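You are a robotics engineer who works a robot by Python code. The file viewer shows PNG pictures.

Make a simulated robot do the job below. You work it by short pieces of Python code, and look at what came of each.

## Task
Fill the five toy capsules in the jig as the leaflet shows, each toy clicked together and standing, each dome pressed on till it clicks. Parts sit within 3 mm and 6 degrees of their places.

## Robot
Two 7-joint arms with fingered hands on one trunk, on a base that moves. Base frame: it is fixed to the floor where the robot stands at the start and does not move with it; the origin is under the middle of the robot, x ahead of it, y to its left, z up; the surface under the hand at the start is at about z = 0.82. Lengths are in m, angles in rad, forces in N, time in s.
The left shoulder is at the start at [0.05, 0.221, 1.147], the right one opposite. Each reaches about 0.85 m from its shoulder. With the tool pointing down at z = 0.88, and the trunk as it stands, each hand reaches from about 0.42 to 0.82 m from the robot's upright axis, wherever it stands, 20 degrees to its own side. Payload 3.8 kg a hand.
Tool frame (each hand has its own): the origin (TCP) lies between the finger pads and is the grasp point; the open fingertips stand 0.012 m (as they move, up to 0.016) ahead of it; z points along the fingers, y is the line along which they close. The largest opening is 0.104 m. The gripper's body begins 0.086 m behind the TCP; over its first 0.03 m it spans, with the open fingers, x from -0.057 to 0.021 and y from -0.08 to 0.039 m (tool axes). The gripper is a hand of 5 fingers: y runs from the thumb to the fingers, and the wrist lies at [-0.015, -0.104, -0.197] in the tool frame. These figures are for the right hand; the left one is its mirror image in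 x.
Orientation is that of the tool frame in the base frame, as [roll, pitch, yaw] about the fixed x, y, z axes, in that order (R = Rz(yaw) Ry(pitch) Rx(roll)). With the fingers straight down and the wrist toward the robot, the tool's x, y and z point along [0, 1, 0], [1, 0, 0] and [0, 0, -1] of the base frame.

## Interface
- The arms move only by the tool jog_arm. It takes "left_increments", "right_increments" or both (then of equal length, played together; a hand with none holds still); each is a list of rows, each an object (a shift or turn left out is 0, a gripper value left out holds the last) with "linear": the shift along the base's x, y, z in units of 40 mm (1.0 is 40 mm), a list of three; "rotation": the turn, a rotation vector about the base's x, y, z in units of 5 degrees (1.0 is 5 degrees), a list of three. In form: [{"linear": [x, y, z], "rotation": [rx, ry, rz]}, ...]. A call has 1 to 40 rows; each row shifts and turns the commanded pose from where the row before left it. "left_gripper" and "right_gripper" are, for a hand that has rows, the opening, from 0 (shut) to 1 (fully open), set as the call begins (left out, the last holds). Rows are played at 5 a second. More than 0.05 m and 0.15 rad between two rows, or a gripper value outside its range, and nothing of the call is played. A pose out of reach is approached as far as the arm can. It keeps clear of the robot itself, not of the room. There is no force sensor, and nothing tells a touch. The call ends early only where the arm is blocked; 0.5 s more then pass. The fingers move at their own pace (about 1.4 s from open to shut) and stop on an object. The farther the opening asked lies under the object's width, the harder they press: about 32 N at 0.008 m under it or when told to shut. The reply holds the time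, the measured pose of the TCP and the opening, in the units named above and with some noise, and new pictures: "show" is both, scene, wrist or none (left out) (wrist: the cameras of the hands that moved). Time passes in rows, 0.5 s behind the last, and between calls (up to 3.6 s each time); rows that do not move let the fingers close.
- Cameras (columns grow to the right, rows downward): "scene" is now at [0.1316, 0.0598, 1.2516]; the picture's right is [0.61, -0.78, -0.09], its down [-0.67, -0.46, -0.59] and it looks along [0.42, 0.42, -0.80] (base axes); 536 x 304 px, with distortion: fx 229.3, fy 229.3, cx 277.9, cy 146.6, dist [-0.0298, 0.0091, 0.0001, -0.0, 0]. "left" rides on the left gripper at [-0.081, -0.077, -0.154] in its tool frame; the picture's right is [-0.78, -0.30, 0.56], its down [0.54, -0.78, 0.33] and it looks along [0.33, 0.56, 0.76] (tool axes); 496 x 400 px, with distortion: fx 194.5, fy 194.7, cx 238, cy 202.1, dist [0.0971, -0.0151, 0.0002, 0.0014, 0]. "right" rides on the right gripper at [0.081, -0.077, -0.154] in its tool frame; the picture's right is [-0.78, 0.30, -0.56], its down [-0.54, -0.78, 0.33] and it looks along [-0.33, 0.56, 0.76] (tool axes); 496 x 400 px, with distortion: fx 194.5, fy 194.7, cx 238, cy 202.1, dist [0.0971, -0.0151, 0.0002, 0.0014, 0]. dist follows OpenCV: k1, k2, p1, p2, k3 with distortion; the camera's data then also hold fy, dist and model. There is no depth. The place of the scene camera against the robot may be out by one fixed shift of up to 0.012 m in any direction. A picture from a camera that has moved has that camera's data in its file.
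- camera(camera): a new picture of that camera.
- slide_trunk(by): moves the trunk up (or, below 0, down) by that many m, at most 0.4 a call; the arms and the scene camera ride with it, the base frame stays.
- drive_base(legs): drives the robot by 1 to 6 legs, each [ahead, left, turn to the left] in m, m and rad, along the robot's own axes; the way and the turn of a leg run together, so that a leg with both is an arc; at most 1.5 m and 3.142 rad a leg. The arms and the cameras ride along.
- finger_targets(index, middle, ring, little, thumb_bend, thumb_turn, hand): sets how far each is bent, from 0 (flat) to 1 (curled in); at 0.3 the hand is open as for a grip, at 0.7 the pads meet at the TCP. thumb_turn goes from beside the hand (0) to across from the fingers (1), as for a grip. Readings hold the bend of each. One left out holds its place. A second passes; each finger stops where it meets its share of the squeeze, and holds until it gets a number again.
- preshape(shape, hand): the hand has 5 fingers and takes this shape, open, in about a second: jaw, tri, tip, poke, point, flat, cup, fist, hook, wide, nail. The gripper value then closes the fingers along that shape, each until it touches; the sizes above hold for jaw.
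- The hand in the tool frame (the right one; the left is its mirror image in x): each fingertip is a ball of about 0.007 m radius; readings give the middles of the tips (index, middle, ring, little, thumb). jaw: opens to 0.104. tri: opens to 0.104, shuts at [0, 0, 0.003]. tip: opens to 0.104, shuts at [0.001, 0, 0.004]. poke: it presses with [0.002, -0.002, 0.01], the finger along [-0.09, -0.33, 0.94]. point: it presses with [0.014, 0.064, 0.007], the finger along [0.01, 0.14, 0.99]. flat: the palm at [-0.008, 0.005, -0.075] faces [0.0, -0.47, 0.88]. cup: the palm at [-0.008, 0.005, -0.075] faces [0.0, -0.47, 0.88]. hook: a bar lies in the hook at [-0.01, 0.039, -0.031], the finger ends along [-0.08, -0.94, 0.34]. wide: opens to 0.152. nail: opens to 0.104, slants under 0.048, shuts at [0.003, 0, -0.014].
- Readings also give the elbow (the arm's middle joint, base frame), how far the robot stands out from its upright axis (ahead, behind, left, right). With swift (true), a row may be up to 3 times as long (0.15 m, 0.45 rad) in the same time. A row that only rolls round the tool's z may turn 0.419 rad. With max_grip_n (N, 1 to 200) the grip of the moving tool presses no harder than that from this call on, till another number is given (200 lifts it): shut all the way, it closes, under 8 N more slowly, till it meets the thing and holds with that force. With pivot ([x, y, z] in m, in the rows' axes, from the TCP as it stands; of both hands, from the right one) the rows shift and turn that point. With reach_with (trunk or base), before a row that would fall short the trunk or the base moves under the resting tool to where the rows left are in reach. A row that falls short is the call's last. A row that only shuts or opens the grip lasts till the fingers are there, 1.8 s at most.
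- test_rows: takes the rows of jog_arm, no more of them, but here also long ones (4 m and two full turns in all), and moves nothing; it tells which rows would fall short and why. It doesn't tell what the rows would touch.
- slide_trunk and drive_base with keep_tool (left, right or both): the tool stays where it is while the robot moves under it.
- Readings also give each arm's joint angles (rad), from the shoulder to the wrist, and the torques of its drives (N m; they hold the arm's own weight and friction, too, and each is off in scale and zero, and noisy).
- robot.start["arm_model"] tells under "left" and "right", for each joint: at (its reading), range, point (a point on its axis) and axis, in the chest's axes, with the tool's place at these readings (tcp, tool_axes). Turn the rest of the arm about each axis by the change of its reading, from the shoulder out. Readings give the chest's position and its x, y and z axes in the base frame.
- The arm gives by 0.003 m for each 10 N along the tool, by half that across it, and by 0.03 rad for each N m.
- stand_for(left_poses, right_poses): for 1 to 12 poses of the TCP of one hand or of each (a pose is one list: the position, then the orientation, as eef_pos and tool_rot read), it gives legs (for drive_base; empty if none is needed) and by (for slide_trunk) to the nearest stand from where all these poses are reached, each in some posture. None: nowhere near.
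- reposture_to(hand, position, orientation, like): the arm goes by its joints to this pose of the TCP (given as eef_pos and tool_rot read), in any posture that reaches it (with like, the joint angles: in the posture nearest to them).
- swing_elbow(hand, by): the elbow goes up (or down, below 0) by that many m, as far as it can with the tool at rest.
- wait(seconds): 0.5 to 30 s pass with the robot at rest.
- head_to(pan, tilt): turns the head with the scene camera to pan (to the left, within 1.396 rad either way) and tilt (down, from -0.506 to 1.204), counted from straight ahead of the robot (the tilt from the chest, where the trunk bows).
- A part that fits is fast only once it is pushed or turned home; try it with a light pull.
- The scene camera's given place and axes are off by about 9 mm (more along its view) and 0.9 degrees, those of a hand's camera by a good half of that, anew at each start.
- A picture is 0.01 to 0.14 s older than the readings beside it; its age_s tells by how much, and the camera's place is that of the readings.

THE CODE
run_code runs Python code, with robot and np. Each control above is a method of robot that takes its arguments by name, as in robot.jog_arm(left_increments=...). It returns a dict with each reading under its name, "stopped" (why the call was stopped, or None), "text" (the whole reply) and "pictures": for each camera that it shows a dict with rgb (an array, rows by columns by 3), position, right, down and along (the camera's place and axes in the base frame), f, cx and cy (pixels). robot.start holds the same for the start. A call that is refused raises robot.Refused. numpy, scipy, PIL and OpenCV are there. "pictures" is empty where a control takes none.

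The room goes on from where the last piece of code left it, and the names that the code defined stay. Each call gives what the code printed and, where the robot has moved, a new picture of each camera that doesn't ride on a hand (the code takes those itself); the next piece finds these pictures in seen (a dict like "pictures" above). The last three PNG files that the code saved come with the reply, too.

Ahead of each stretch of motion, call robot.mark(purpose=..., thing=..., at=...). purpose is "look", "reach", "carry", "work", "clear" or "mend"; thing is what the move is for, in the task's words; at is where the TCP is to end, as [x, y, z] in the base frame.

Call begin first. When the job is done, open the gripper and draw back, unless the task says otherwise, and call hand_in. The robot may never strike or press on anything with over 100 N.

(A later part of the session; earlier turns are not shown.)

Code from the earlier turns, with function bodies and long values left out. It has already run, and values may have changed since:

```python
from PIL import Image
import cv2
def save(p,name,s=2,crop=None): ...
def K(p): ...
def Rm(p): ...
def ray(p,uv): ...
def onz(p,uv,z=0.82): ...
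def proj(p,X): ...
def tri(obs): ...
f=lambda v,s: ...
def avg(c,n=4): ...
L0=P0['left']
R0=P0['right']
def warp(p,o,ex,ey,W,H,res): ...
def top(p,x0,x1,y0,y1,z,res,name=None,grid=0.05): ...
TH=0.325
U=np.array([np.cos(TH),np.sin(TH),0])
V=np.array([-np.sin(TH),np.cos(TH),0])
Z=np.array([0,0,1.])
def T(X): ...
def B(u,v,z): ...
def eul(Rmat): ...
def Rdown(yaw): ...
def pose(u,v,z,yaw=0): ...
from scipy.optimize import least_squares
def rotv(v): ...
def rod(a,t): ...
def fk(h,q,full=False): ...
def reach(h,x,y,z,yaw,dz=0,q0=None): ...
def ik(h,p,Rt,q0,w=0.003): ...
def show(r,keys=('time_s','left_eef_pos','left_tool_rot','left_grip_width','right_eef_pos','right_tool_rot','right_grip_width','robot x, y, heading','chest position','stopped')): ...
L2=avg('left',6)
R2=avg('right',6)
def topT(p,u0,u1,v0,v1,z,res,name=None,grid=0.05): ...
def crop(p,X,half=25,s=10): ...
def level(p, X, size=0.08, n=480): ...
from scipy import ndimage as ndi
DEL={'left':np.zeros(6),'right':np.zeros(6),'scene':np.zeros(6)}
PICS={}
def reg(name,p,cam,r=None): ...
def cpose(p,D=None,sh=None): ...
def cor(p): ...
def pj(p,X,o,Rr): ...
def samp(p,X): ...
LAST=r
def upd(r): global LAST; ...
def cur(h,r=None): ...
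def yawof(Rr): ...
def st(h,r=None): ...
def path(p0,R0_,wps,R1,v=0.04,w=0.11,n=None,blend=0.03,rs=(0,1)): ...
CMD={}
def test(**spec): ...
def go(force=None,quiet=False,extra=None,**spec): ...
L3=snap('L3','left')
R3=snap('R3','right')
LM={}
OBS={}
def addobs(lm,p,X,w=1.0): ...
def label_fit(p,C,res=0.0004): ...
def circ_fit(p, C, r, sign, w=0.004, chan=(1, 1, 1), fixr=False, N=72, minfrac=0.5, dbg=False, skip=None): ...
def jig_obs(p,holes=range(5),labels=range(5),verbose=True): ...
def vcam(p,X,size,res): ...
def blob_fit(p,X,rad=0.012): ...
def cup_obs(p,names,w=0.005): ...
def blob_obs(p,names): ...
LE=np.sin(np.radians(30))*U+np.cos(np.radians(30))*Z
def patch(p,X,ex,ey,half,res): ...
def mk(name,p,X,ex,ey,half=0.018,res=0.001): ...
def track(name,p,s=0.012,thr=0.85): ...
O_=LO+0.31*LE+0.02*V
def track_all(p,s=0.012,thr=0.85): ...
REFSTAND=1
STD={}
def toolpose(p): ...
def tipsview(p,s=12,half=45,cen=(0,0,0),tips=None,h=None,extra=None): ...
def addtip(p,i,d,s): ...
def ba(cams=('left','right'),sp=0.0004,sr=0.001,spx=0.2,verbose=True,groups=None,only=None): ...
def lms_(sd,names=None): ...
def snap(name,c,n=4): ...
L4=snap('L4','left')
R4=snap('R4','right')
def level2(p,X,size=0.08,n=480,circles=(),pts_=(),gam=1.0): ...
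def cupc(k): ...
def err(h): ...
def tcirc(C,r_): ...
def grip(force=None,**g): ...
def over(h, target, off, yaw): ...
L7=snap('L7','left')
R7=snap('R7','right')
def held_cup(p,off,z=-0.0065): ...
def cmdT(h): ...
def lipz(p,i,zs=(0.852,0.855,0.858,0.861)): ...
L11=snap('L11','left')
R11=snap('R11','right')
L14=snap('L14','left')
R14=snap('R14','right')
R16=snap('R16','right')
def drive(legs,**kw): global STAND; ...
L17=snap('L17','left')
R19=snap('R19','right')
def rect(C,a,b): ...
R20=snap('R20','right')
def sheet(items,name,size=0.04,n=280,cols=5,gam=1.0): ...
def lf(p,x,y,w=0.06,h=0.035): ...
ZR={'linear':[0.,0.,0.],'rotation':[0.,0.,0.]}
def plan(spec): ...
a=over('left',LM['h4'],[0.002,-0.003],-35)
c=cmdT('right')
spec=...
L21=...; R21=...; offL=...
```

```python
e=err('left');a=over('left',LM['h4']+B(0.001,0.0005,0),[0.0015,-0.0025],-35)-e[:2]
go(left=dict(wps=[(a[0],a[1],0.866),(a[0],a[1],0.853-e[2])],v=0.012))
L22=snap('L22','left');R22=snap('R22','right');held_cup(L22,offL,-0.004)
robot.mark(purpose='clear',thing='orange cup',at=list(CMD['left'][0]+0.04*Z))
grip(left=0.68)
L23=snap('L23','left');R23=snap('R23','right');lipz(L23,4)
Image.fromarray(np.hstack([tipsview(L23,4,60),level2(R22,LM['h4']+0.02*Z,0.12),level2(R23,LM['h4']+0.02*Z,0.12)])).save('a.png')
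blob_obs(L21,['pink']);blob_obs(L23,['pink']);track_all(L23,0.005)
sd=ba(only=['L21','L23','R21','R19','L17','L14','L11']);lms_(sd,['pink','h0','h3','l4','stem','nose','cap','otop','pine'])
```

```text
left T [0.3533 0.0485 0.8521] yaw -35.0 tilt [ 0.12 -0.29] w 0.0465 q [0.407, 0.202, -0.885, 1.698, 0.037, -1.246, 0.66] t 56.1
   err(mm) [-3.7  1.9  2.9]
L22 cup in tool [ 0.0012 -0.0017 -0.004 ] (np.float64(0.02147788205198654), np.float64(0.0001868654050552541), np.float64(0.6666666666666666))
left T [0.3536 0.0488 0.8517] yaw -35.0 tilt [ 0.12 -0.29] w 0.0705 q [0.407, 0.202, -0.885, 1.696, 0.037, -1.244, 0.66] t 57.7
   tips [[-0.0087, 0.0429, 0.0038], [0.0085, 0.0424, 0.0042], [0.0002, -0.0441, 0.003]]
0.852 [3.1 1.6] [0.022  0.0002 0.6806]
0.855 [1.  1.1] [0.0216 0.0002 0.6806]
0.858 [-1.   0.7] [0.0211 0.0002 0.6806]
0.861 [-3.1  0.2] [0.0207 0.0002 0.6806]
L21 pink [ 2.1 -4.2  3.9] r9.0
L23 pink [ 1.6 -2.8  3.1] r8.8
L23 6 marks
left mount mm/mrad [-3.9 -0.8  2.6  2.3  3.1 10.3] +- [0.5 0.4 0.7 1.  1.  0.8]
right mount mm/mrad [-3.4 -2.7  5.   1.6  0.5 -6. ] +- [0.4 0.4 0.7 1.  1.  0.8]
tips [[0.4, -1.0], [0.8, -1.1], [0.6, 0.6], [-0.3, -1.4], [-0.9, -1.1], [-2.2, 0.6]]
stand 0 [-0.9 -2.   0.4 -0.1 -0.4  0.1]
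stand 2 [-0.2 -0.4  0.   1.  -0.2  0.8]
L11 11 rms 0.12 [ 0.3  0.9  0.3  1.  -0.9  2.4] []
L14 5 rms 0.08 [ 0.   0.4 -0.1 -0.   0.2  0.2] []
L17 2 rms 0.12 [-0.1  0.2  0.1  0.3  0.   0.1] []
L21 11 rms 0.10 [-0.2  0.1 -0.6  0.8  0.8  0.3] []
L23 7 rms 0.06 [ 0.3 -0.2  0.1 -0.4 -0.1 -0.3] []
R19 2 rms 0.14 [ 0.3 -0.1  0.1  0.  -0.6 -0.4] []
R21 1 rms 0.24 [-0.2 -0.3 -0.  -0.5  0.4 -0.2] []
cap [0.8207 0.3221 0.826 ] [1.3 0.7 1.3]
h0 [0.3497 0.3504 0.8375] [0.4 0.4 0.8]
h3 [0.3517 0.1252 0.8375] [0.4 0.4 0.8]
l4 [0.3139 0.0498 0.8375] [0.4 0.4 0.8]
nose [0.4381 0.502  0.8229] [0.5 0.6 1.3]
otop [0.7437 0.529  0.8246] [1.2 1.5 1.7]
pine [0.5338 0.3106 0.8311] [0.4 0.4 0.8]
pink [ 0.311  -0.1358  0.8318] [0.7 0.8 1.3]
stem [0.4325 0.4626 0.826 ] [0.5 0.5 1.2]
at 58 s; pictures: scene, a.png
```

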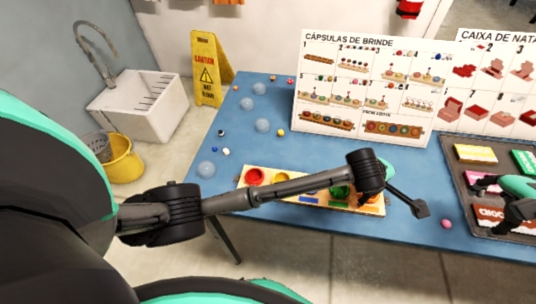

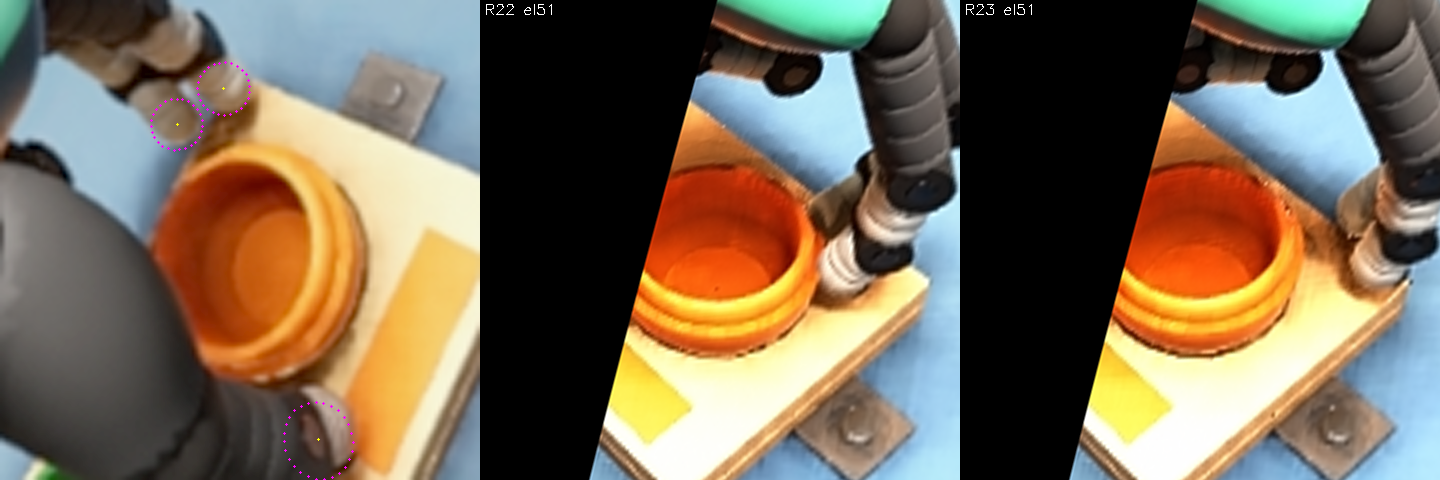

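```python
def cposeBA(p):
    d=DEL[p['cam']];e=p.get('e',np.zeros(6));c0=B(0.5,0.25,0.84)
    Rr=rotv(e[3:])@p['R0']@rotv(d[3:]);o=p['p0']+p['R0']@d[:3]+e[:3]
    if p['stand'] in STD and p['stand']!=REFSTAND:
        s=STD[p['stand']];Rs=rotv(s[3:]);Rr=Rs@Rr;o=c0+Rs@(o-c0)+s[:3]
    return o,Rr
def sampuv(p,uv):
    if 'spl' not in p: p['spl']=[ndi.spline_filter(np.asarray(p['rgb'],float)[...,c],3,mode='nearest') for c in range(3)]
    sh=uv.shape[:-1];q=uv.reshape(-1,2)
    return np.stack([ndi.map_coordinates(p['spl'][c],[q[:,1],q[:,0]],order=3,mode='nearest',prefilter=False) for c in range(3)],-1).reshape(sh+(3,))
def edge1d(p,uv,nr,w=2.5,mind=20):
    # strongest colour edge along the normal, refined to the half crossing
    ts=np.arange(-w-2,w+2.01,0.125);I=sampuv(p,uv[:,None]+ts[None,:,None]*nr[:,None]);k=12
    d=np.linalg.norm(I[:,k:]-I[:,:-k],axis=-1);tc=ts[k//2:-k//2];d=d*np.exp(-0.5*(tc/(w*1.2))**2)*(abs(tc)<=w)
    j=d.argmax(1)+k//2;i=np.arange(len(uv));a=I[i,j-12];b=I[i,j+12];D=b-a;c=np.linalg.norm(D,axis=1)
    seg=I[i[:,None],j[:,None]+np.arange(-12,13)];al=np.einsum('ijk,ik->ij',seg-a[:,None],D)/(c*c+1e-9)[:,None]
    t=ts[j]+1.5-(np.clip(al,0,1)[:,:-1]+np.clip(al,0,1)[:,1:]).sum(1)/2*0.125
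    H,W_=p['rgb'].shape[:2];ok=(c>mind)&(uv[:,0]>4)&(uv[:,1]>4)&(uv[:,0]<W_-5)&(uv[:,1]<H-5)
    return t,ok,a,b
def isblue(c): return (c[:,2]>c[:,0]*1.25)&(c[:,1]>c[:,0]*1.1)&(c[:,2]>70)&(c[:,1]>0.68*c[:,2])
lines={'left':(B(0.25,0.552,0.82),U,V,0.6),'front':(B(0.25,-0.2,0.82),V,-U,0.75),'back':(B(0.858,0.25,0.82),V,U,0.3)}
data=[]
for ln,(X0,d,nn,Ln) in lines.items():
    for n,p in PICS.items():
        if 'e' not in p or p['cam']=='scene': continue
        o,Rr=cposeBA(p)
        if ln!='back' and (o-X0)@nn>-0.01: continue
        s=np.linspace(0.01,Ln-0.01,80);X=X0+s[:,None]*d;vis=((X-o)@Rr)[:,2]>0.05
        uv=pj(p,X,o,Rr);tg=pj(p,X+0.001*d,o,Rr)-uv;nr=np.c_[-tg[:,1],tg[:,0]];nr/=np.linalg.norm(nr,axis=1,keepdims=True);nr*=np.sign(np.sum(nr*(pj(p,X+0.001*nn,o,Rr)-uv),1))[:,None]
        t,ok,a,b=edge1d(p,uv,nr,4);ok&=vis&isblue(a)&(b[:,0]>b[:,2]*0.98)&(b[:,0]>70)
        if ok.sum()>8: data.append((ln,n,X[ok],uv[ok]+t[ok,None]*nr[ok],nr[ok],s[ok]/Ln))
def res(x):
    out=[]
    for ln,n,X,uv,nr,s in data:
        i=list(lines).index(ln);p=PICS[n];Q=X+lines[ln][2]*(x[1+2*i]+x[2+2*i]*s)[:,None]+x[0]*Z
        out.append(np.sum((pj(p,Q,*cposeBA(p))-uv)*nr,1)+x[7 if p['cam']=='left' else 8]*1000)
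    return out
s=least_squares(lambda x:np.r_[np.concatenate(res(x)),x[7:]*3000],np.zeros(9),loss='cauchy',f_scale=0.3,x_scale=0.001);print(s.x*1000)
print([(d[0],d[1],len(r_),round(float(np.median(r_)),2)) for d,r_ in zip(data,res(s.x))])
sheet([(R21,'pink'),(L21,'pink'),(L23,'pink'),(R16,'pink'),(R2,'pink')],'a.png')
```

```text
[-1.7261 -0.3124  7.5962 -4.5632  7.8521 16.4825 -2.0364 -0.3487 -0.541 ]
[('left', 'L0', 23, -0.0), ('left', 'L2', 64, -0.04), ('left', 'L3', 52, 0.41), ('left', 'R3', 17, 0.14), ('left', 'L4', 36, -0.2), ('left', 'L7', 16, 0.31), ('left', 'L14', 16, -0.03), ('left', 'L17', 15, 0.07), ('left', 'R19', 70, -0.02), ('front', 'L2', 21, -0.01), ('front', 'R2', 31, 0.04), ('back', 'L0', 21, 0.0), ('back', 'L2', 80, 0.04), ('back', 'R2', 20, 0.49), ('back', 'L3', 73, -0.19), ('back', 'R3', 55, -0.06), ('back', 'L4', 37, -0.03), ('back', 'R4', 12, 0.11), ('back', 'L7', 72, 0.13), ('back', 'R7', 24, -0.08), ('back', 'L11', 49, 0.01), ('back', 'L14', 56, -0.05), ('back', 'R14', 36, -0.05), ('back', 'L17', 35, 0.06), ('back', 'R19', 45, 0.03)]
at 58 s; pictures: a.png
```

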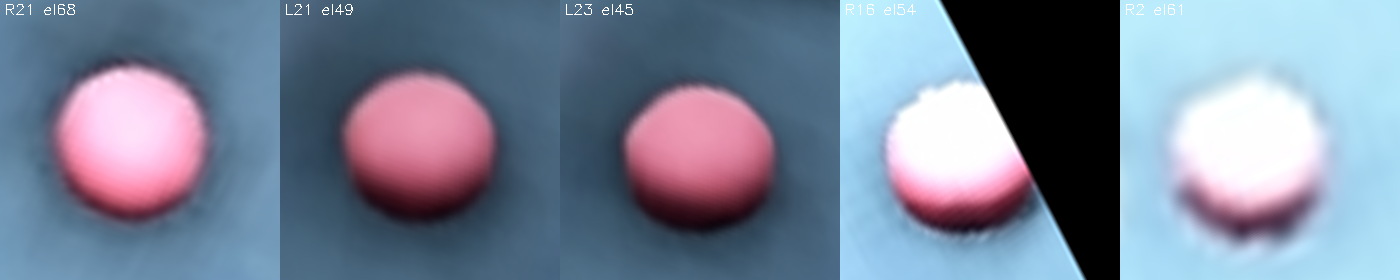

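```python
ZT=0.819
def ogive(R,h1,H,k=2.0,n=7,rt=0.0):
    t=np.linspace(0,1,n+1)[1:]**0.8;return [(R,0),(R,h1)]+[(max(rt+(R-rt)*(1-x**k)**(1/k if k>=2 else 1),0.02),h1+(H-h1)*x) for x in t]
PROF={'pink':(lambda a:ogive(a[0],a[1],a[2]),[10.5,6,15.]),
 'cap':(lambda a:ogive(a[0],a[1],a[2]),[13,5.5,13.]),
 'nose':(lambda a:ogive(a[0],a[1],a[2],1.9),[8.3,6.5,17.]),
 'otop':(lambda a:[(a[0],0),(a[0],a[1]),(0.3,a[2])],[8.5,8,13.]),
 'stem':(lambda a:[(a[0],0),(a[0],a[1]),(a[2],a[3])],[9.5,7,7.5,18.]),
 'strp':(lambda a:[(a[0],0),(a[0],a[1]),(a[2],a[3])],[9.5,7,7.5,18.]),
 'cone':(lambda a:[(a[0],0),(a[1],a[3]-3),(a[2],a[3]-0.7),(a[2],a[3])],[7,9,10.5,18.]),
 'pine':(lambda a:[(a[0],0),(0.35*a[0]+0.65*a[1],a[3]*0.18),(a[1],a[3]*0.4),(a[1],a[3]*0.58),(0.35*a[2]+0.65*a[1],a[3]*0.82),(a[2],a[3])],[8,10.5,7.5,18.])}
SHP={k:np.array(v[1],float) for k,v in PROF.items()}
NA=64;TA=np.arange(NA)*2*np.pi/NA
def dense(pr,m=6):
    pr=np.array(pr,float)*0.001;t=np.linspace(0,len(pr)-1,(len(pr)-1)*m+1);return np.c_[np.interp(t,np.arange(len(pr)),pr[:,0]),np.interp(t,np.arange(len(pr)),pr[:,1])]
def surf(pr,C,tilt=(0,0)):
    d=dense(pr);Rr=rotv(tilt[0]*V-tilt[1]*U)
    Q=np.stack([d[:,:1]*np.cos(TA),d[:,:1]*np.sin(TA),d[:,1:]+0*TA],-1);return Q@Rr.T+C
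def silh(p,pose,S,step=0.8):
    uv=pj(p,S,*pose).reshape(S.shape[0],NA,2);lo=uv.reshape(-1,2).min(0)-2;sc=12
    m=np.zeros(tuple((((uv.reshape(-1,2).max(0)+2-lo)*sc).astype(int)+1)[::-1]),np.uint8);q=np.round((uv-lo)*sc).astype(np.int32)
    for i in range(len(q)-1): cv2.fillConvexPoly(m,cv2.convexHull(np.r_[q[i],q[i+1]]),1)
    c=max(cv2.findContours(m,cv2.RETR_EXTERNAL,cv2.CHAIN_APPROX_NONE)[0],key=len)[:,0].astype(float)
    cs=ndi.gaussian_filter1d(c,7,axis=0,mode='wrap');tg=np.roll(cs,-1,0)-np.roll(cs,1,0);nr=np.c_[tg[:,1],-tg[:,0]];nr/=np.linalg.norm(nr,axis=1,keepdims=True)
    if np.sum(nr*(c-c.mean(0)))<0: nr=-nr
    k=np.arange(0,len(c),int(step*sc));c=c[k]/sc+lo;nr=nr[k];fl=uv.reshape(-1,2)
    dd=c[:,None]-fl[None];idx=(np.sum(dd**2,-1)+8*np.sum(dd*nr[:,None],-1)**2).argmin(1)
    return idx,c,nr
GATE={'pink':lambda a,b:(a[:,0]>a[:,1]*1.12)&(a[:,0]>a[:,2]*0.95),'cap':lambda a,b:a[:,0]>a[:,1]*1.25,
 'nose':lambda a,b:(a[:,1]<0.68*a[:,2])&(a[:,0]<0.5*a[:,2]),'otop':lambda a,b:a[:,0]>a[:,2]*1.4,'stem':lambda a,b:(a[:,0]>=a[:,2]*0.98)&(a[:,0]>90),
 'strp':lambda a,b:a[:,0]>a[:,2]*0.7,'cone':lambda a,b:a[:,0]>a[:,2]*1.3,'pine':lambda a,b:a[:,0]>a[:,2]*1.3}
DIL={'left':0.0,'right':0.0}
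def bgblue(b): return (b[:,2]>b[:,0]*1.15)&(b[:,1]>b[:,0]*1.05)&(b[:,1]>0.66*b[:,2])
def sfit(k,pics,C,free='xy',shape=False,tilt=(0,0),useBA=False,w0=3,bg=bgblue,perpic=0,prior=None,verbose=True,mind=20):
    C=np.array(C,float);a0=SHP[k].copy();tl=np.array(tilt,float);fp=PROF[k][0];ns=len(a0);npp=2*len(pics) if perpic else 0
    x=np.zeros(5+ns+npp);sg=np.r_[[20 if c in free else 1e-4 for c in 'xyz'],[200 if 't' in free else 1e-4]*2,[1.5 if shape else 1e-4]*ns,[perpic]*npp]
    if prior is not None: sg[:5]=prior
    poses=[cposeBA(p) if useBA else cpose(p) for p in pics]
    mkS=lambda x:surf(fp(a0+x[5:5+ns]),C+B(*x[:3])*0.001,tl+x[3:5]*0.001)
    off=lambda x,i:x[5+ns+2*i:7+ns+2*i] if perpic else 0
    for w in (w0,max(w0*0.6,1.5),1.2,1.0):
        S=mkS(x);D=[]
        for i,(p,po) in enumerate(zip(pics,poses)):
            idx,c,nr=silh(p,po,S);c=c+off(x,i);t,ok,a,b=edge1d(p,c,nr,w,mind);ok&=GATE[k](a,b)
            if bg is not None: ok&=bg(b)
            D.append((idx[ok],c[ok]+(t[ok]-DIL[p['cam']])[:,None]*nr[ok],nr[ok],ok.mean()))
        def rs(x):
            S=mkS(x).reshape(-1,3);return [np.sum((pj(p,S[d[0]],*po)+off(x,i)-d[1])*d[2],1) for i,(p,po,d) in enumerate(zip(pics,poses,D))]
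        for it in range(4):
            r0=np.concatenate(rs(x));J=np.zeros((len(r0),len(x)))
            for j in np.where(sg>1e-3)[0]:
                y=x.copy();y[j]+=0.01;J[:,j]=(np.concatenate(rs(y))-r0)/0.01
            W_=1/(0.35**2)/(1+(r0/(0.3*max(w,1)))**2);H=J.T@(J*W_[:,None])+np.diag(1/sg**2);x-=np.linalg.solve(H,J.T@(W_*r0)+x/sg**2)
    R_=rs(x);sdv=np.sqrt(np.diag(np.linalg.inv(H)))
    out=dict(C=C+B(*x[:3])*0.001,tilt=tl+x[3:5]*0.001,a=a0+x[5:5+ns],sd=sdv[:5],D=D,k=k,off=[off(x,i) for i in range(len(pics))])
    if verbose: print(k,'T',T(out['C']),'tilt',np.degrees(out['tilt']).round(1),'sd',sdv[:5].round(2),'shape',out['a'].round(1),[(p['name'],round(d[3],2),round(float(np.median(r_)),2) if len(r_) else None,round(float(np.std(r_)),2) if len(r_) else None) for p,d,r_ in zip(pics,D,R_)])
    return out
def sview(p,fits,half=20,s=7,useBA=False,cen=None,offs=None,gam=0.8,edges=False):
    po=cposeBA(p) if useBA else cpose(p)
    c=pj(p,cen if cen is not None else fits[0]['C']+0.008*Z,*po)[0].round().astype(int);x0,y0=c-half
    im=cv2.copyMakeBorder(np.clip(p['rgb'],0,255).astype(np.uint8),200,200,200,200,cv2.BORDER_CONSTANT)
    im=cv2.resize(im[y0+200:y0+200+2*half,x0+200:x0+200+2*half],None,fx=s,fy=s,interpolation=cv2.INTER_CUBIC);im=(255*(im/255.)**gam).astype(np.uint8)
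    for F in fits:
        idx,c,nr=silh(p,po,surf(PROF[F['k']][0](F['a']),F['C'],F['tilt']),1.0)
        for a in (c+(offs if offs is not None else 0)-[x0,y0]+0.5)*s-0.5: cv2.circle(im,(int(round(a[0])),int(round(a[1]))),1,(0,255,0),-1)
    cv2.putText(im,p['name'],(4,14),0,0.5,(255,255,255),1);return im
def tile(ims,name,cols=5):
    ims=list(ims)
    while len(ims)%cols and len(ims)>cols: ims.append(np.zeros_like(ims[0]))
    Image.fromarray(np.vstack([np.hstack(ims[i:i+cols]) for i in range(0,len(ims),cols)])).save(name)
views={'pink':[R21,L21,L23,R2],'cap':[L4,L17,L14,L7,R19],'nose':[L3,L4,R19,L0,L11],'otop':[L4,L2,R3,R19],'stem':[L3,L0,R14,R19,L11],'strp':[L3,L14,R19,L2],'cone':[L4,L14,R4,L3,R7],'pine':[L14,L17,R4,R7,L7]}
FIT={};ims=[]
for k,ps in views.items():
    F=sfit(k,ps,np.r_[LM[k][:2],ZT],'xy',True,useBA=True,perpic=0.3);FIT[k]=F
    ims+=[sview(p,[F],16,6,True,offs=o) for p,o in list(zip(ps,F['off']))[:4]]
tile(ims,'a.png',8)
```

```text
pink T [ 0.3126 -0.1393  0.819 ] tilt [0. 0.] sd [0.17 0.2  0.   0.   0.  ] shape [10.6  6.8 14.3] [('R21', np.float64(0.84), -0.03, 0.23), ('L21', np.float64(0.9), -0.02, 0.18), ('L23', np.float64(0.93), 0.03, 0.2), ('R2', np.float64(0.43), -0.09, 0.18)]
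cap T [0.8234 0.3224 0.819 ] tilt [0. 0.] sd [0.38 0.19 0.   0.   0.  ] shape [12.5  4.8 13.9] [('L4', np.float64(0.76), 0.01, 0.25), ('L17', np.float64(0.95), 0.04, 0.22), ('L14', np.float64(0.95), 0.02, 0.21), ('L7', np.float64(1.0), -0.01, 0.16), ('R19', np.float64(0.61), -0.04, 0.18)]
nose T [0.4382 0.5027 0.819 ] tilt [0. 0.] sd [0.16 0.19 0.   0.   0.  ] shape [ 8.6  4.4 15.1] [('L3', np.float64(1.0), -0.16, 0.12), ('L4', np.float64(1.0), -0.02, 0.39), ('R19', np.float64(1.0), -0.02, 0.16), ('L0', np.float64(1.0), -0.04, 0.09), ('L11', np.float64(1.0), 0.18, 0.5)]
otop T [0.7436 0.5296 0.819 ] tilt [0. 0.] sd [0.52 0.37 0.   0.   0.  ] shape [ 8.2  8.6 15. ] [('L4', np.float64(0.95), 0.03, 0.1), ('L2', np.float64(0.95), -0.04, 0.2), ('R3', np.float64(0.98), -0.03, 0.23), ('R19', np.float64(1.0), -0.1, 0.19)]
stem T [0.4332 0.4636 0.819 ] tilt [0. 0.] sd [0.21 0.2  0.   0.   0.  ] shape [ 9.   7.   7.4 15. ] [('L3', np.float64(1.0), 0.01, 0.22), ('L0', np.float64(1.0), 0.01, 0.11), ('R14', np.float64(0.97), 0.03, 0.31), ('R19', np.float64(0.89), 0.05, 0.48), ('L11', np.float64(0.7), 0.02, 0.2)]
strp T [0.5009 0.5039 0.819 ] tilt [0. 0.] sd [0.24 0.33 0.   0.   0.  ] shape [ 7.6  7.1  7.5 16.6] [('L3', np.float64(0.95), 0.07, 0.44), ('L14', np.float64(0.78), 0.05, 0.74), ('R19', np.float64(0.71), -0.09, 0.55), ('L2', np.float64(0.96), 0.01, 0.48)]
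cone T [0.8225 0.3938 0.819 ] tilt [0. 0.] sd [0.49 0.24 0.   0.   0.  ] shape [ 6.9  9.  10.5 16.9] [('L4', np.float64(0.89), -0.01, 0.18), ('L14', np.float64(0.94), 0.03, 0.14), ('R4', np.float64(0.66), -0.02, 0.2), ('L3', np.float64(0.97), 0.07, 0.21), ('R7', np.float64(0.65), -0.03, 0.22)]
pine T [0.534  0.3113 0.819 ] tilt [0. 0.] sd [0.1  0.12 0.   0.   0.  ] shape [ 7.5 10.6  7.3 19.6] [('L14', np.float64(0.8), 0.14, 0.18), ('L17', np.float64(0.75), -0.06, 0.23), ('R4', np.float64(0.9), 0.01, 0.41), ('R7', np.float64(0.95), 0.04, 0.23), ('L7', np.float64(0.98), 0.04, 0.47)]
at 58 s; pictures: a.png
```

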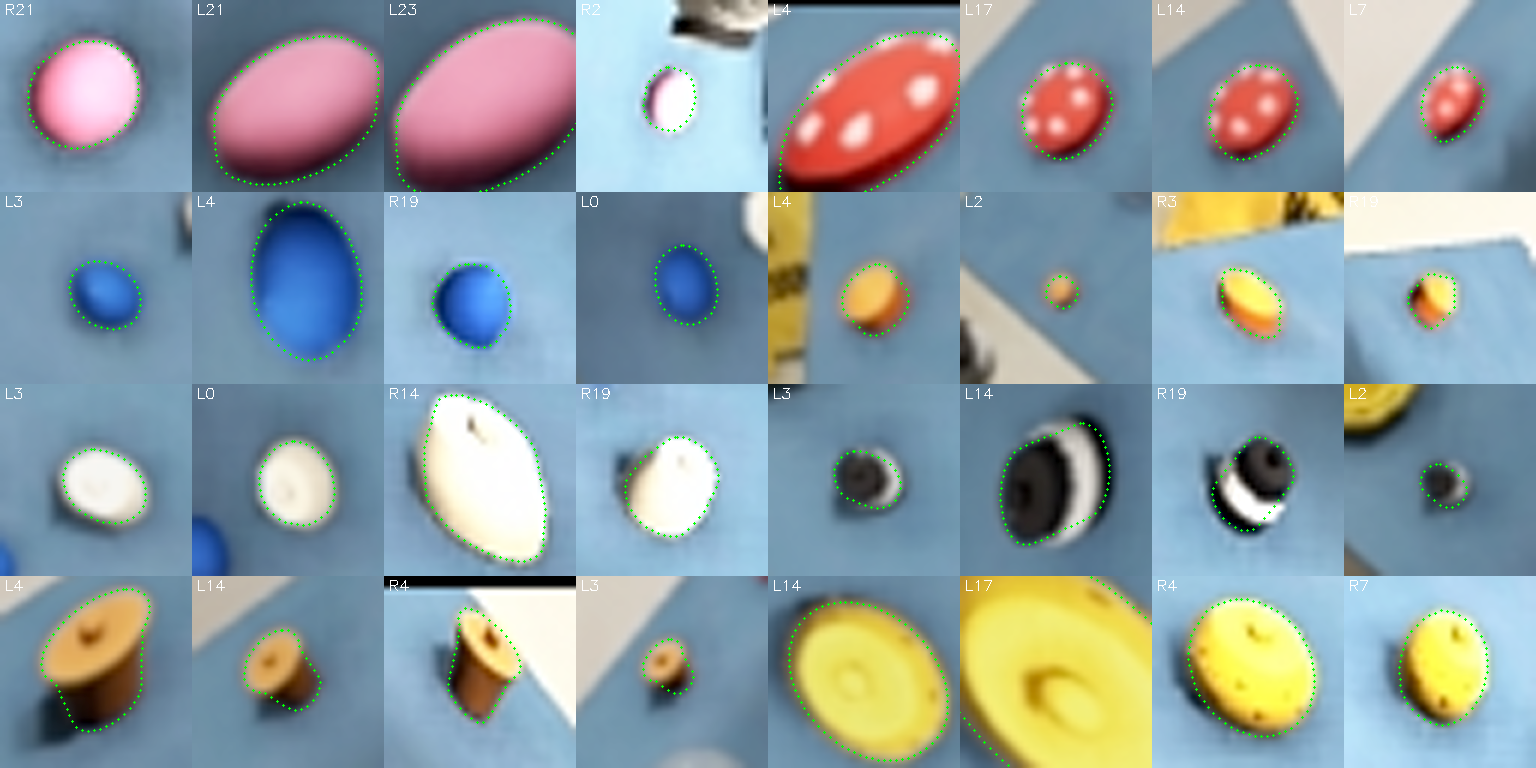

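```python
for k in FIT:
    if k!='strp': SHP[k]=FIT[k]['a']
POS={k:FIT[k]['C'] for k in FIT}
c=cmdT('left');e=err('right');b=T(POS['pink'])
robot.mark(purpose='reach',thing='pink scoop',at=list(POS['pink']+0.012*Z))
go(left=dict(wps=[(c[0],c[1],0.91),(0.36,0.48,0.97)],yaw=-20,delay=0),right=dict(wps=[(b[0]-e[0],b[1]-e[1],0.875),(b[0]-e[0],b[1]-e[1],0.853)],grip=0.36,delay=5,v=0.025))
R24=snap('R24','right');L24=snap('L24','left')
F=sfit('pink',[R24],POS['pink'])
print(LAST['right_fingertips'])
tile([tipsview(R24,7,40),sview(R24,[F],40,7)],'a.png')
a=topT(L4,-0.8,1.6,0.2,2.2,0.0,0.004,None,0.2);b_=topT(L14,-0.8,1.6,0.2,2.2,0.0,0.004,None,0.2);c_=topT(L24,-0.8,1.6,0.2,2.2,0.0,0.004,None,0.2)
tile([a,b_,c_],'b.png')
```

```text
left T [0.358  0.4821 0.9721] yaw -20.2 tilt [-0.03  0.01] w 0.0702 q [-0.857, 0.792, 0.726, 2.429, 0.892, -1.089, 0.234] t 61.7
   err(mm) [-2.   2.1  2.1]
right T [ 0.3111 -0.1383  0.8531] yaw 0.0 tilt [0.09 0.11] w 0.0373 q [0.986, 1.126, -1.503, 1.848, -2.45, 0.641, -2.37] t 61.7
   err(mm) [-2.6  0.3  0.1]
pink T [ 0.3129 -0.138   0.819 ] tilt [0. 0.] sd [0.09 0.08 0.   0.   0.  ] shape [10.6  6.8 14.3] [('R24', np.float64(0.71), -0.03, 0.28)]
[[0.0086, 0.026, 0.0035], [-0.0093, 0.0257, 0.0038], [-0.0249, -0.0066, -0.0553], [-0.0359, -0.0088, -0.0618], [0.0, -0.0259, 0.0032]]
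at 62 s; pictures: scene, a.png, b.png
```

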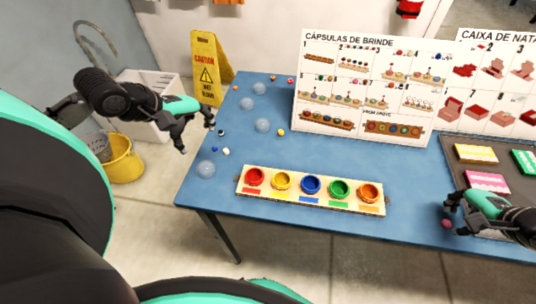

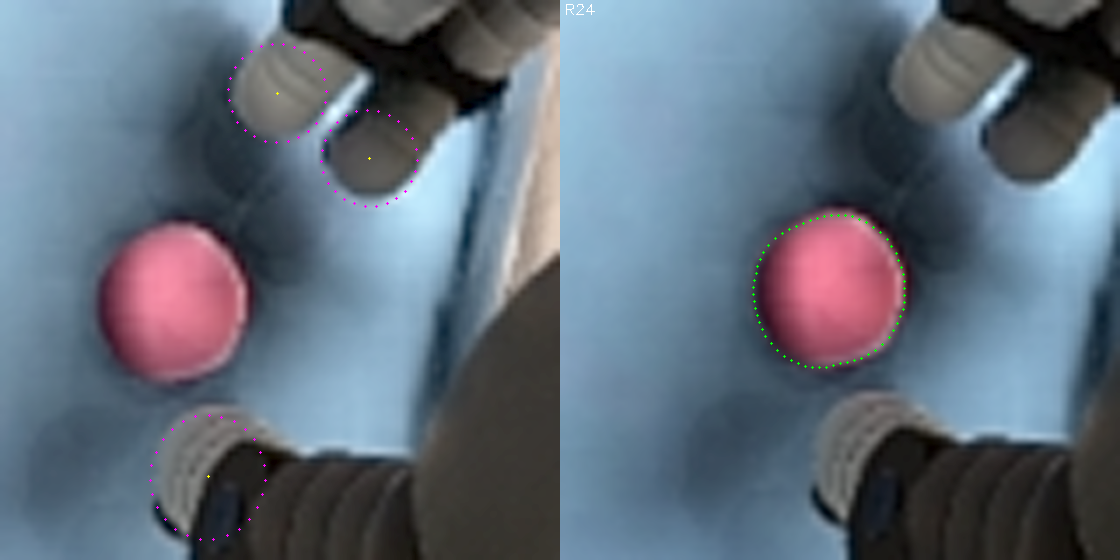

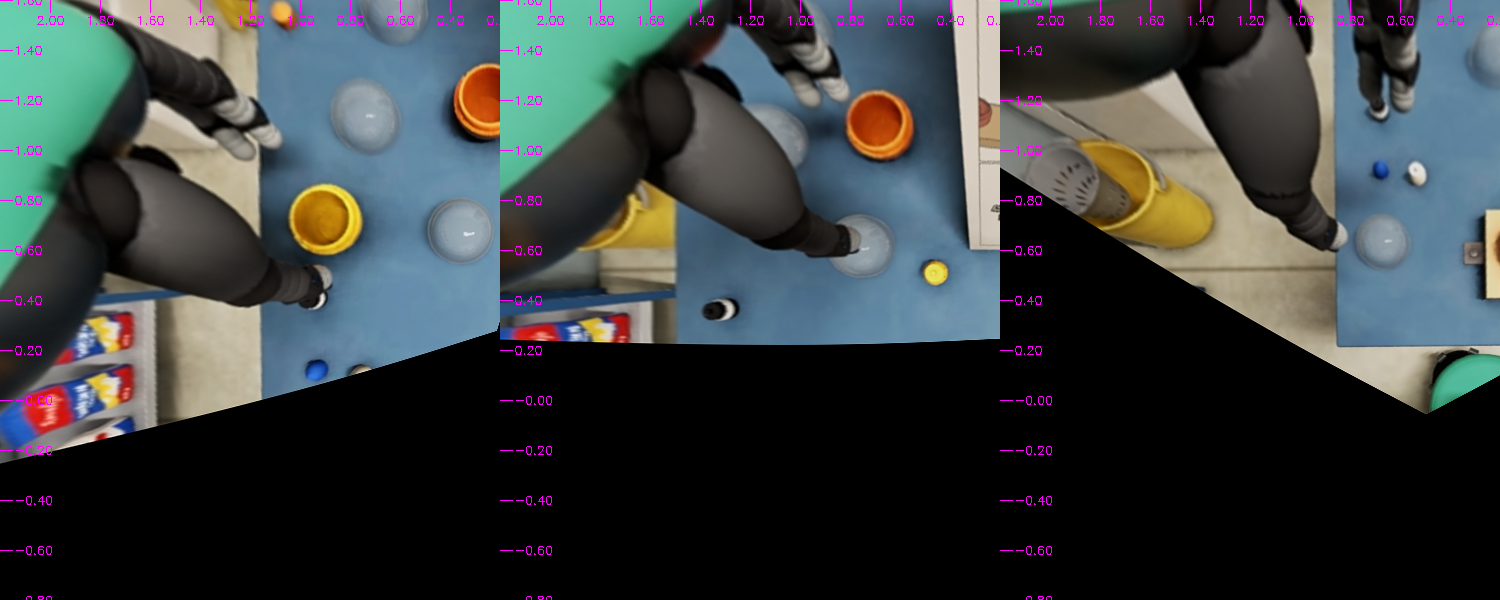

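```python
e=err('right');b=T(F['C'])-e
go(right=dict(wps=[(b[0],b[1],0.842),(b[0],b[1],0.831-e[2])],v=0.01))
R25=snap('R25','right');F25=sfit('pink',[R25],F['C']);print(LAST['right_fingertips'],LAST['right_joint torques'])
grip(5,right=0)
R26=snap('R26','right');F26=sfit('pink',[R26],F25['C'],w0=4)
tile([sview(R25,[F25],30,9),sview(R26,[F26],30,9)],'a.png')
```

```text
right T [ 0.3132 -0.1381  0.8322] yaw 0.0 tilt [0.09 0.11] w 0.0373 q [0.951, 1.087, -1.508, 1.792, -2.494, 0.606, -2.349] t 63.0
   err(mm) [-2.2  0.1  1.3]
pink T [ 0.313  -0.1387  0.819 ] tilt [0. 0.] sd [0.14 0.09 0.   0.   0.  ] shape [10.6  6.8 14.3] [('R25', np.float64(0.34), -0.02, 0.28)]
[[0.0086, 0.026, 0.0035], [-0.0093, 0.0257, 0.0038], [-0.0249, -0.0066, -0.0553], [-0.0359, -0.0088, -0.0618], [0.0, -0.0259, 0.0032]] [9.85, 6.07, 5.69, 2.74, -0.35, -0.55, 0.0]
right T [ 0.3129 -0.1386  0.8324] yaw 0.0 tilt [0.09 0.11] w 0.0222 q [0.951, 1.089, -1.508, 1.792, -2.492, 0.606, -2.351] t 63.8
   tips [[0.0089, 0.0166, 0.0041], [-0.0086, 0.0166, 0.0038], [0.0003, -0.0198, 0.0026]]
pink T [ 0.3134 -0.1385  0.819 ] tilt [0. 0.] sd [0.17 0.1  0.   0.   0.  ] shape [10.6  6.8 14.3] [('R26', np.float64(0.28), -0.05, 0.18)]
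at 64 s; pictures: scene, a.png
```

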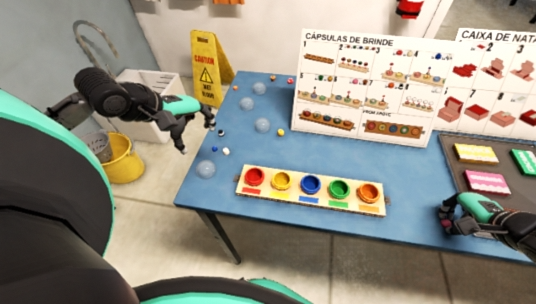

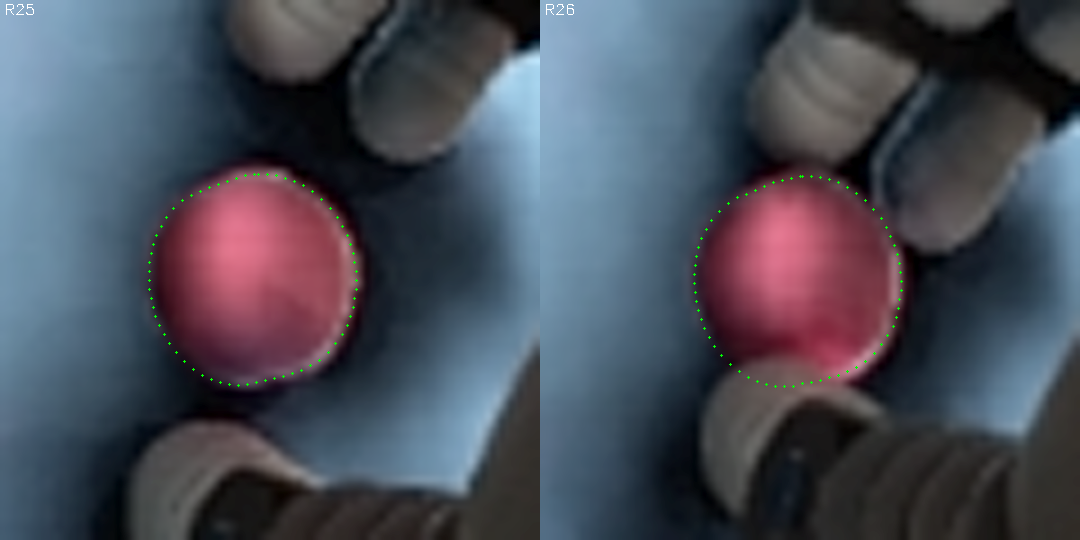

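```python
robot.mark(purpose='carry',thing='pink scoop toward the jig',at=list(B(0.455,0.22,0.832)))
c=cmdT('right')
go(right=dict(wps=[c+[0,0,0.024]],v=0.01,delay=3))
R27=snap('R27','right');print(LAST['right_fingertips'])
def intool(p,C): t,Rr=toolpose(p);return Rr.T@(C-t)
def fromtool(p,o): t,Rr=toolpose(p);return t+Rr@o
o26=intool(R26,F26['C']);print(o26)
G=dict(F26);G['C']=fromtool(R27,o26)
tile([sview(R26,[F26],30,9),sview(R27,[G],30,9)],'a.png')
```

```text
right T [ 0.3143 -0.1378  0.8559] yaw 0.0 tilt [0.09 0.11] w 0.0134 q [0.986, 1.121, -1.496, 1.847, -2.445, 0.646, -2.375] t 65.7
   err(mm) [-1.2  0.5  1. ]
[[0.0077, 0.0135, 0.0039], [-0.0091, 0.0115, 0.0039], [-0.0252, -0.0039, -0.0629], [-0.0357, -0.0056, -0.0689], [0.0004, -0.0174, 0.0027]]
[0.     0.0004 0.0134]
at 66 s; pictures: scene, a.png
```

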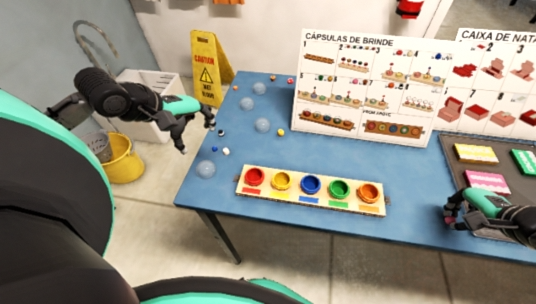

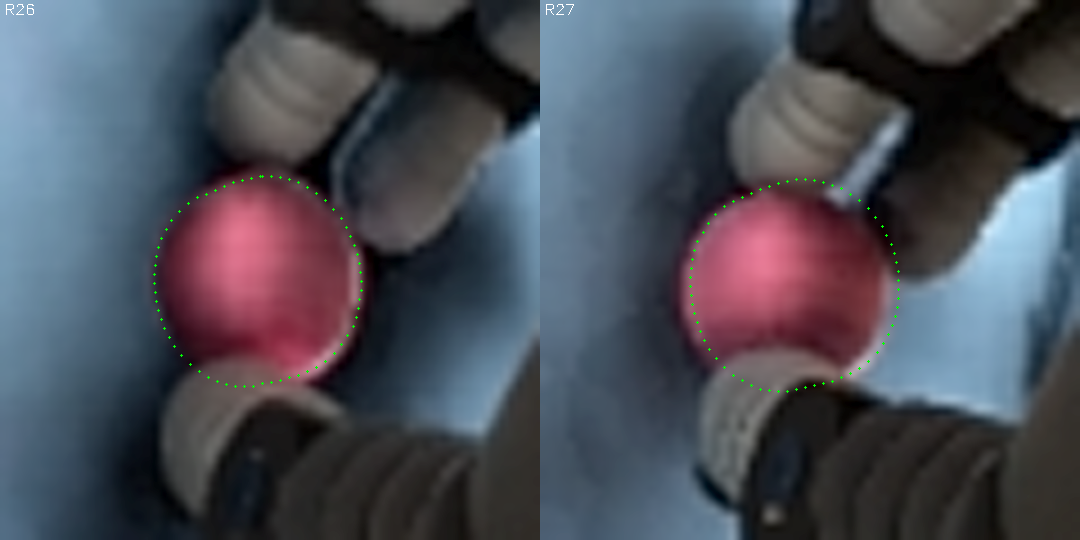

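```python
e=err('right')
go(right=dict(wps=[(0.44,-0.04,0.875),(0.455,0.20,0.875),(0.455,0.22,0.842)],yaw=10))
R28=snap('R28','right');print(LAST['right_fingertips'])
G['C']=fromtool(R28,o26)
jig_obs(R28,holes=[]);track_all(R28,0.005)
tile([sview(R27,[dict(G,C=fromtool(R27,o26))],30,9),sview(R28,[G],30,9)],'a.png');save(R28,'b.png',2)
```

```text
right T [0.4521 0.2207 0.843 ] yaw 10.0 tilt [ 0.35 -0.11] w 0.0127 q [1.068, 0.026, -1.593, 1.197, -2.606, 0.913, -2.171] t 68.8
   err(mm) [-2.9  0.7  1. ]
[[0.0092, 0.012, 0.0043], [-0.0091, 0.0115, 0.0039], [-0.0252, -0.0047, -0.0645], [-0.0373, -0.0066, -0.0689], [-0.0003, -0.0167, 0.0037]]
R28 
R28 5 marks
at 69 s; pictures: scene, a.png, b.png
```

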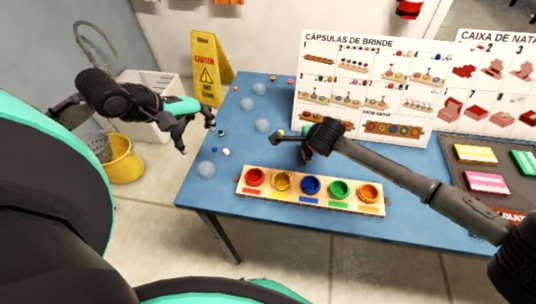

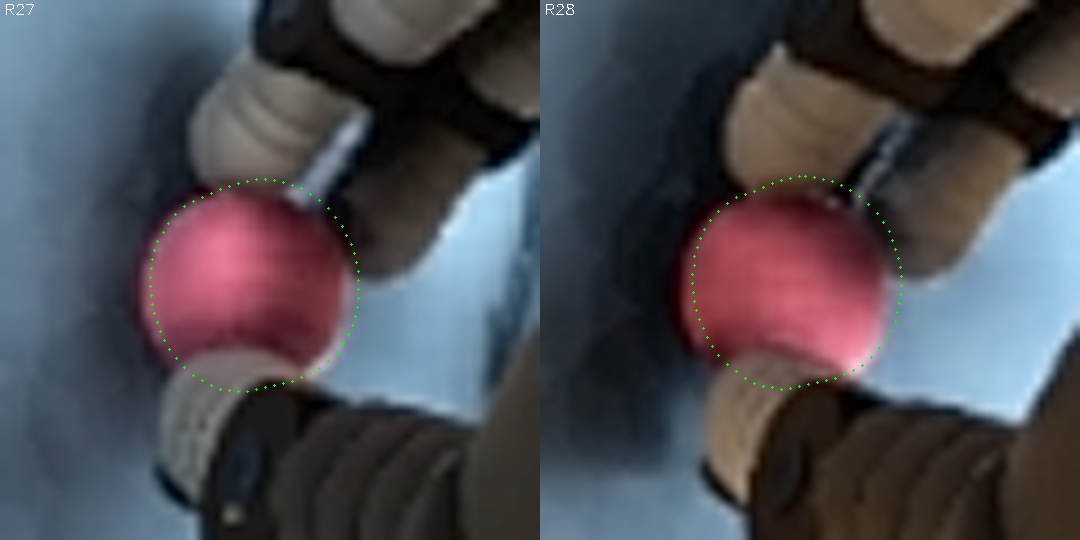

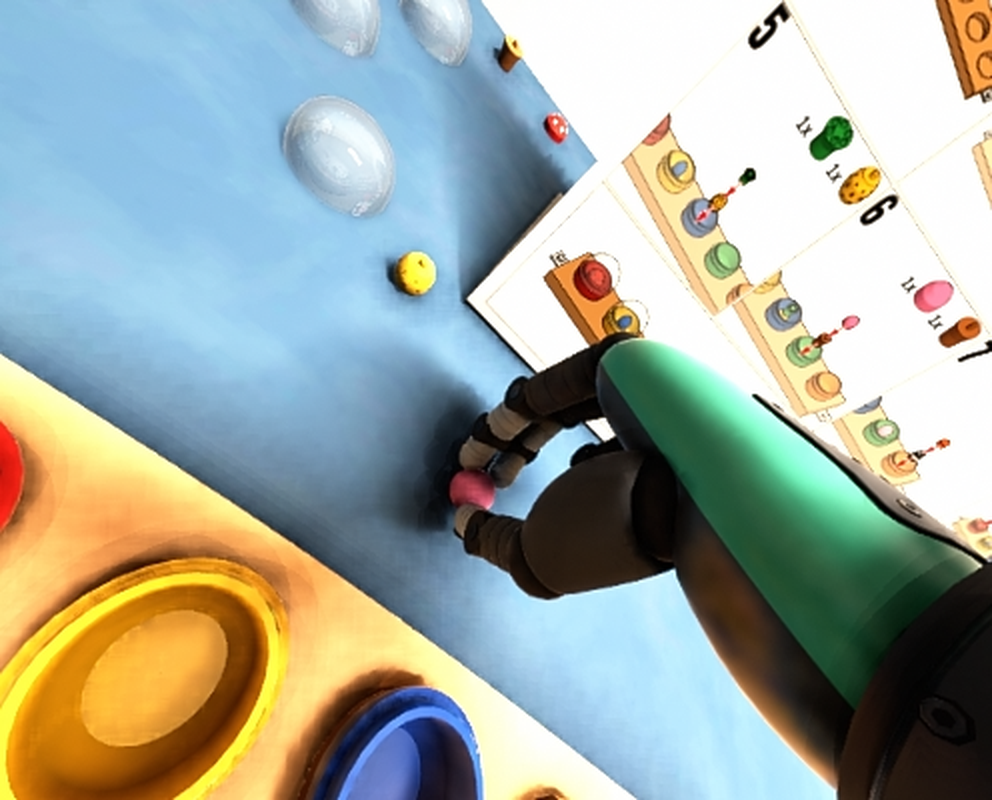

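```python
e=err('right');c=cmdT('right')
go(right=dict(wps=[(c[0],c[1],0.8325-e[2])],v=0.006))
R29=snap('R29','right')
robot.mark(purpose='clear',thing='pink scoop',at=list(B(0.36,0.16,0.96)))
grip(right=0.36)
R30=snap('R30','right');F30=sfit('pink',[R30],np.r_[fromtool(R30,o26)[:2],ZT],w0=4);print(intool(R30,F30['C']))
tile([sview(R29,[F30],30,9),sview(R30,[F30],30,9)],'a.png')
```

```text
right T [0.453  0.219  0.8323] yaw 10.0 tilt [ 0.33 -0.  ] w 0.0128 q [1.054, 0.016, -1.602, 1.166, -2.615, 0.887, -2.169] t 69.8
   err(mm) [-2.  -1.   0.8]
right T [0.453  0.2191 0.832 ] yaw 10.0 tilt [ 0.33 -0.  ] w 0.0368 q [1.054, 0.016, -1.602, 1.164, -2.615, 0.887, -2.169] t 71.5
   tips [[0.0098, 0.0261, 0.0044], [-0.0091, 0.0262, 0.0036], [0.0001, -0.0276, 0.0027]]
pink T [0.4518 0.2183 0.819 ] tilt [0. 0.] sd [0.09 0.09 0.   0.   0.  ] shape [10.6  6.8 14.3] [('R30', np.float64(0.54), 0.02, 0.25)]
[-0.0006 -0.0014  0.013 ]
at 72 s; pictures: scene, a.png
```

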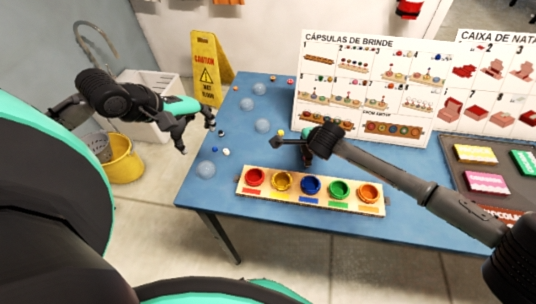

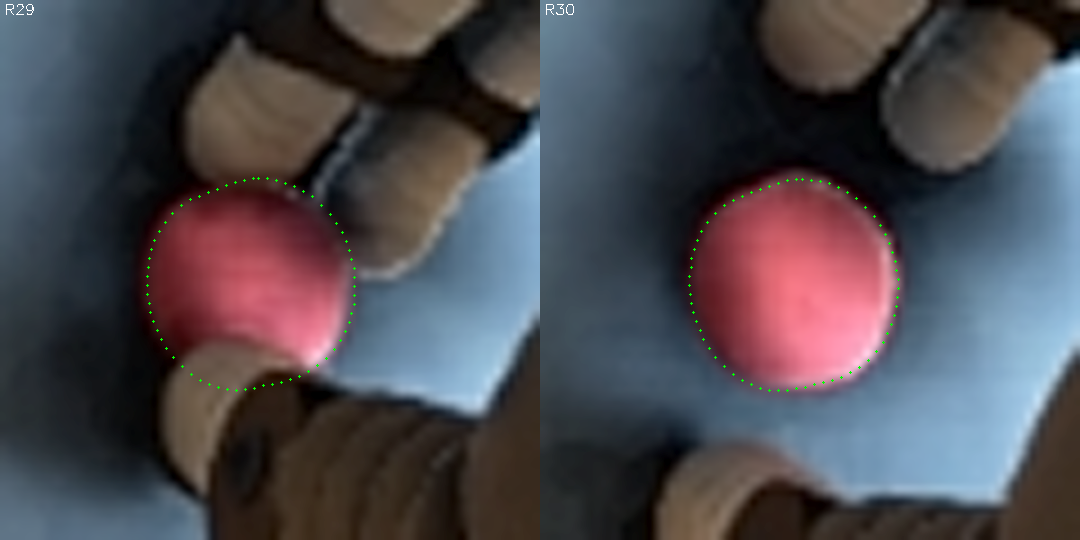

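```python
POS['pink']=F30['C'];OBS={k:v for k,v in OBS.items()};LM['pink_old']=LM['pink']
c=cmdT('right')
go(right=dict(wps=[(c[0],c[1],0.90),(0.27,-0.10,0.99)],yaw=-10,rs=(0.2,1)))
def basepose(r=None):
    x=(r or LAST)['robot x, y, heading'];t=T([x[0],x[1],0]);return np.array([t[0],t[1],np.degrees(x[2]-TH)])
def leg(a,b,twist=True):
    h=np.radians(a[2]);th=np.radians(b[2]-a[2]);d=np.array([[np.cos(h),np.sin(h)],[-np.sin(h),np.cos(h)]])@(np.array(b[:2])-a[:2])
    if twist and abs(th)>1e-4: d=np.linalg.solve(np.array([[np.sin(th),-(1-np.cos(th))],[1-np.cos(th),np.sin(th)]])/th,d)
    return [float(d[0]),float(d[1]),float(th)]
robot.mark(purpose='reach',thing='mushroom cap',at=list(POS['cap']+0.012*Z))
l1=leg(basepose(),(-0.14,0.56,-36));print(l1)
drive([l1])
S31=snap('S31','scene');save(S31,'a.png',2.5)
```

```text
right T [ 0.2681 -0.1003  0.9924] yaw -10.0 tilt [0.17 0.09] w 0.0368 q [1.15, 1.318, -1.388, 2.316, -2.375, 1.061, -2.117] t 74.9
   err(mm) [-1.9 -0.3  2.4]
[-0.2264544605347846, 0.25803973116765677, -0.3013185307179586]
base T [-0.1353  0.5623  0.    ] heading -35.9 [0.479, 0.332, 0.515, 0.565]
left T [0.3337 0.6751 0.9721] yaw -37.7 tilt [-0.04  0.1 ] w 0.0702 q [-0.857, 0.792, 0.726, 2.429, 0.892, -1.087, 0.236] t 77.9
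right T [0.0744 0.1467 0.9918] yaw -27.3 tilt [0.11 0.01] w 0.0368 q [1.15, 1.318, -1.388, 2.316, -2.375, 1.061, -2.117] t 77.9
at 78 s; pictures: scene, a.png
```

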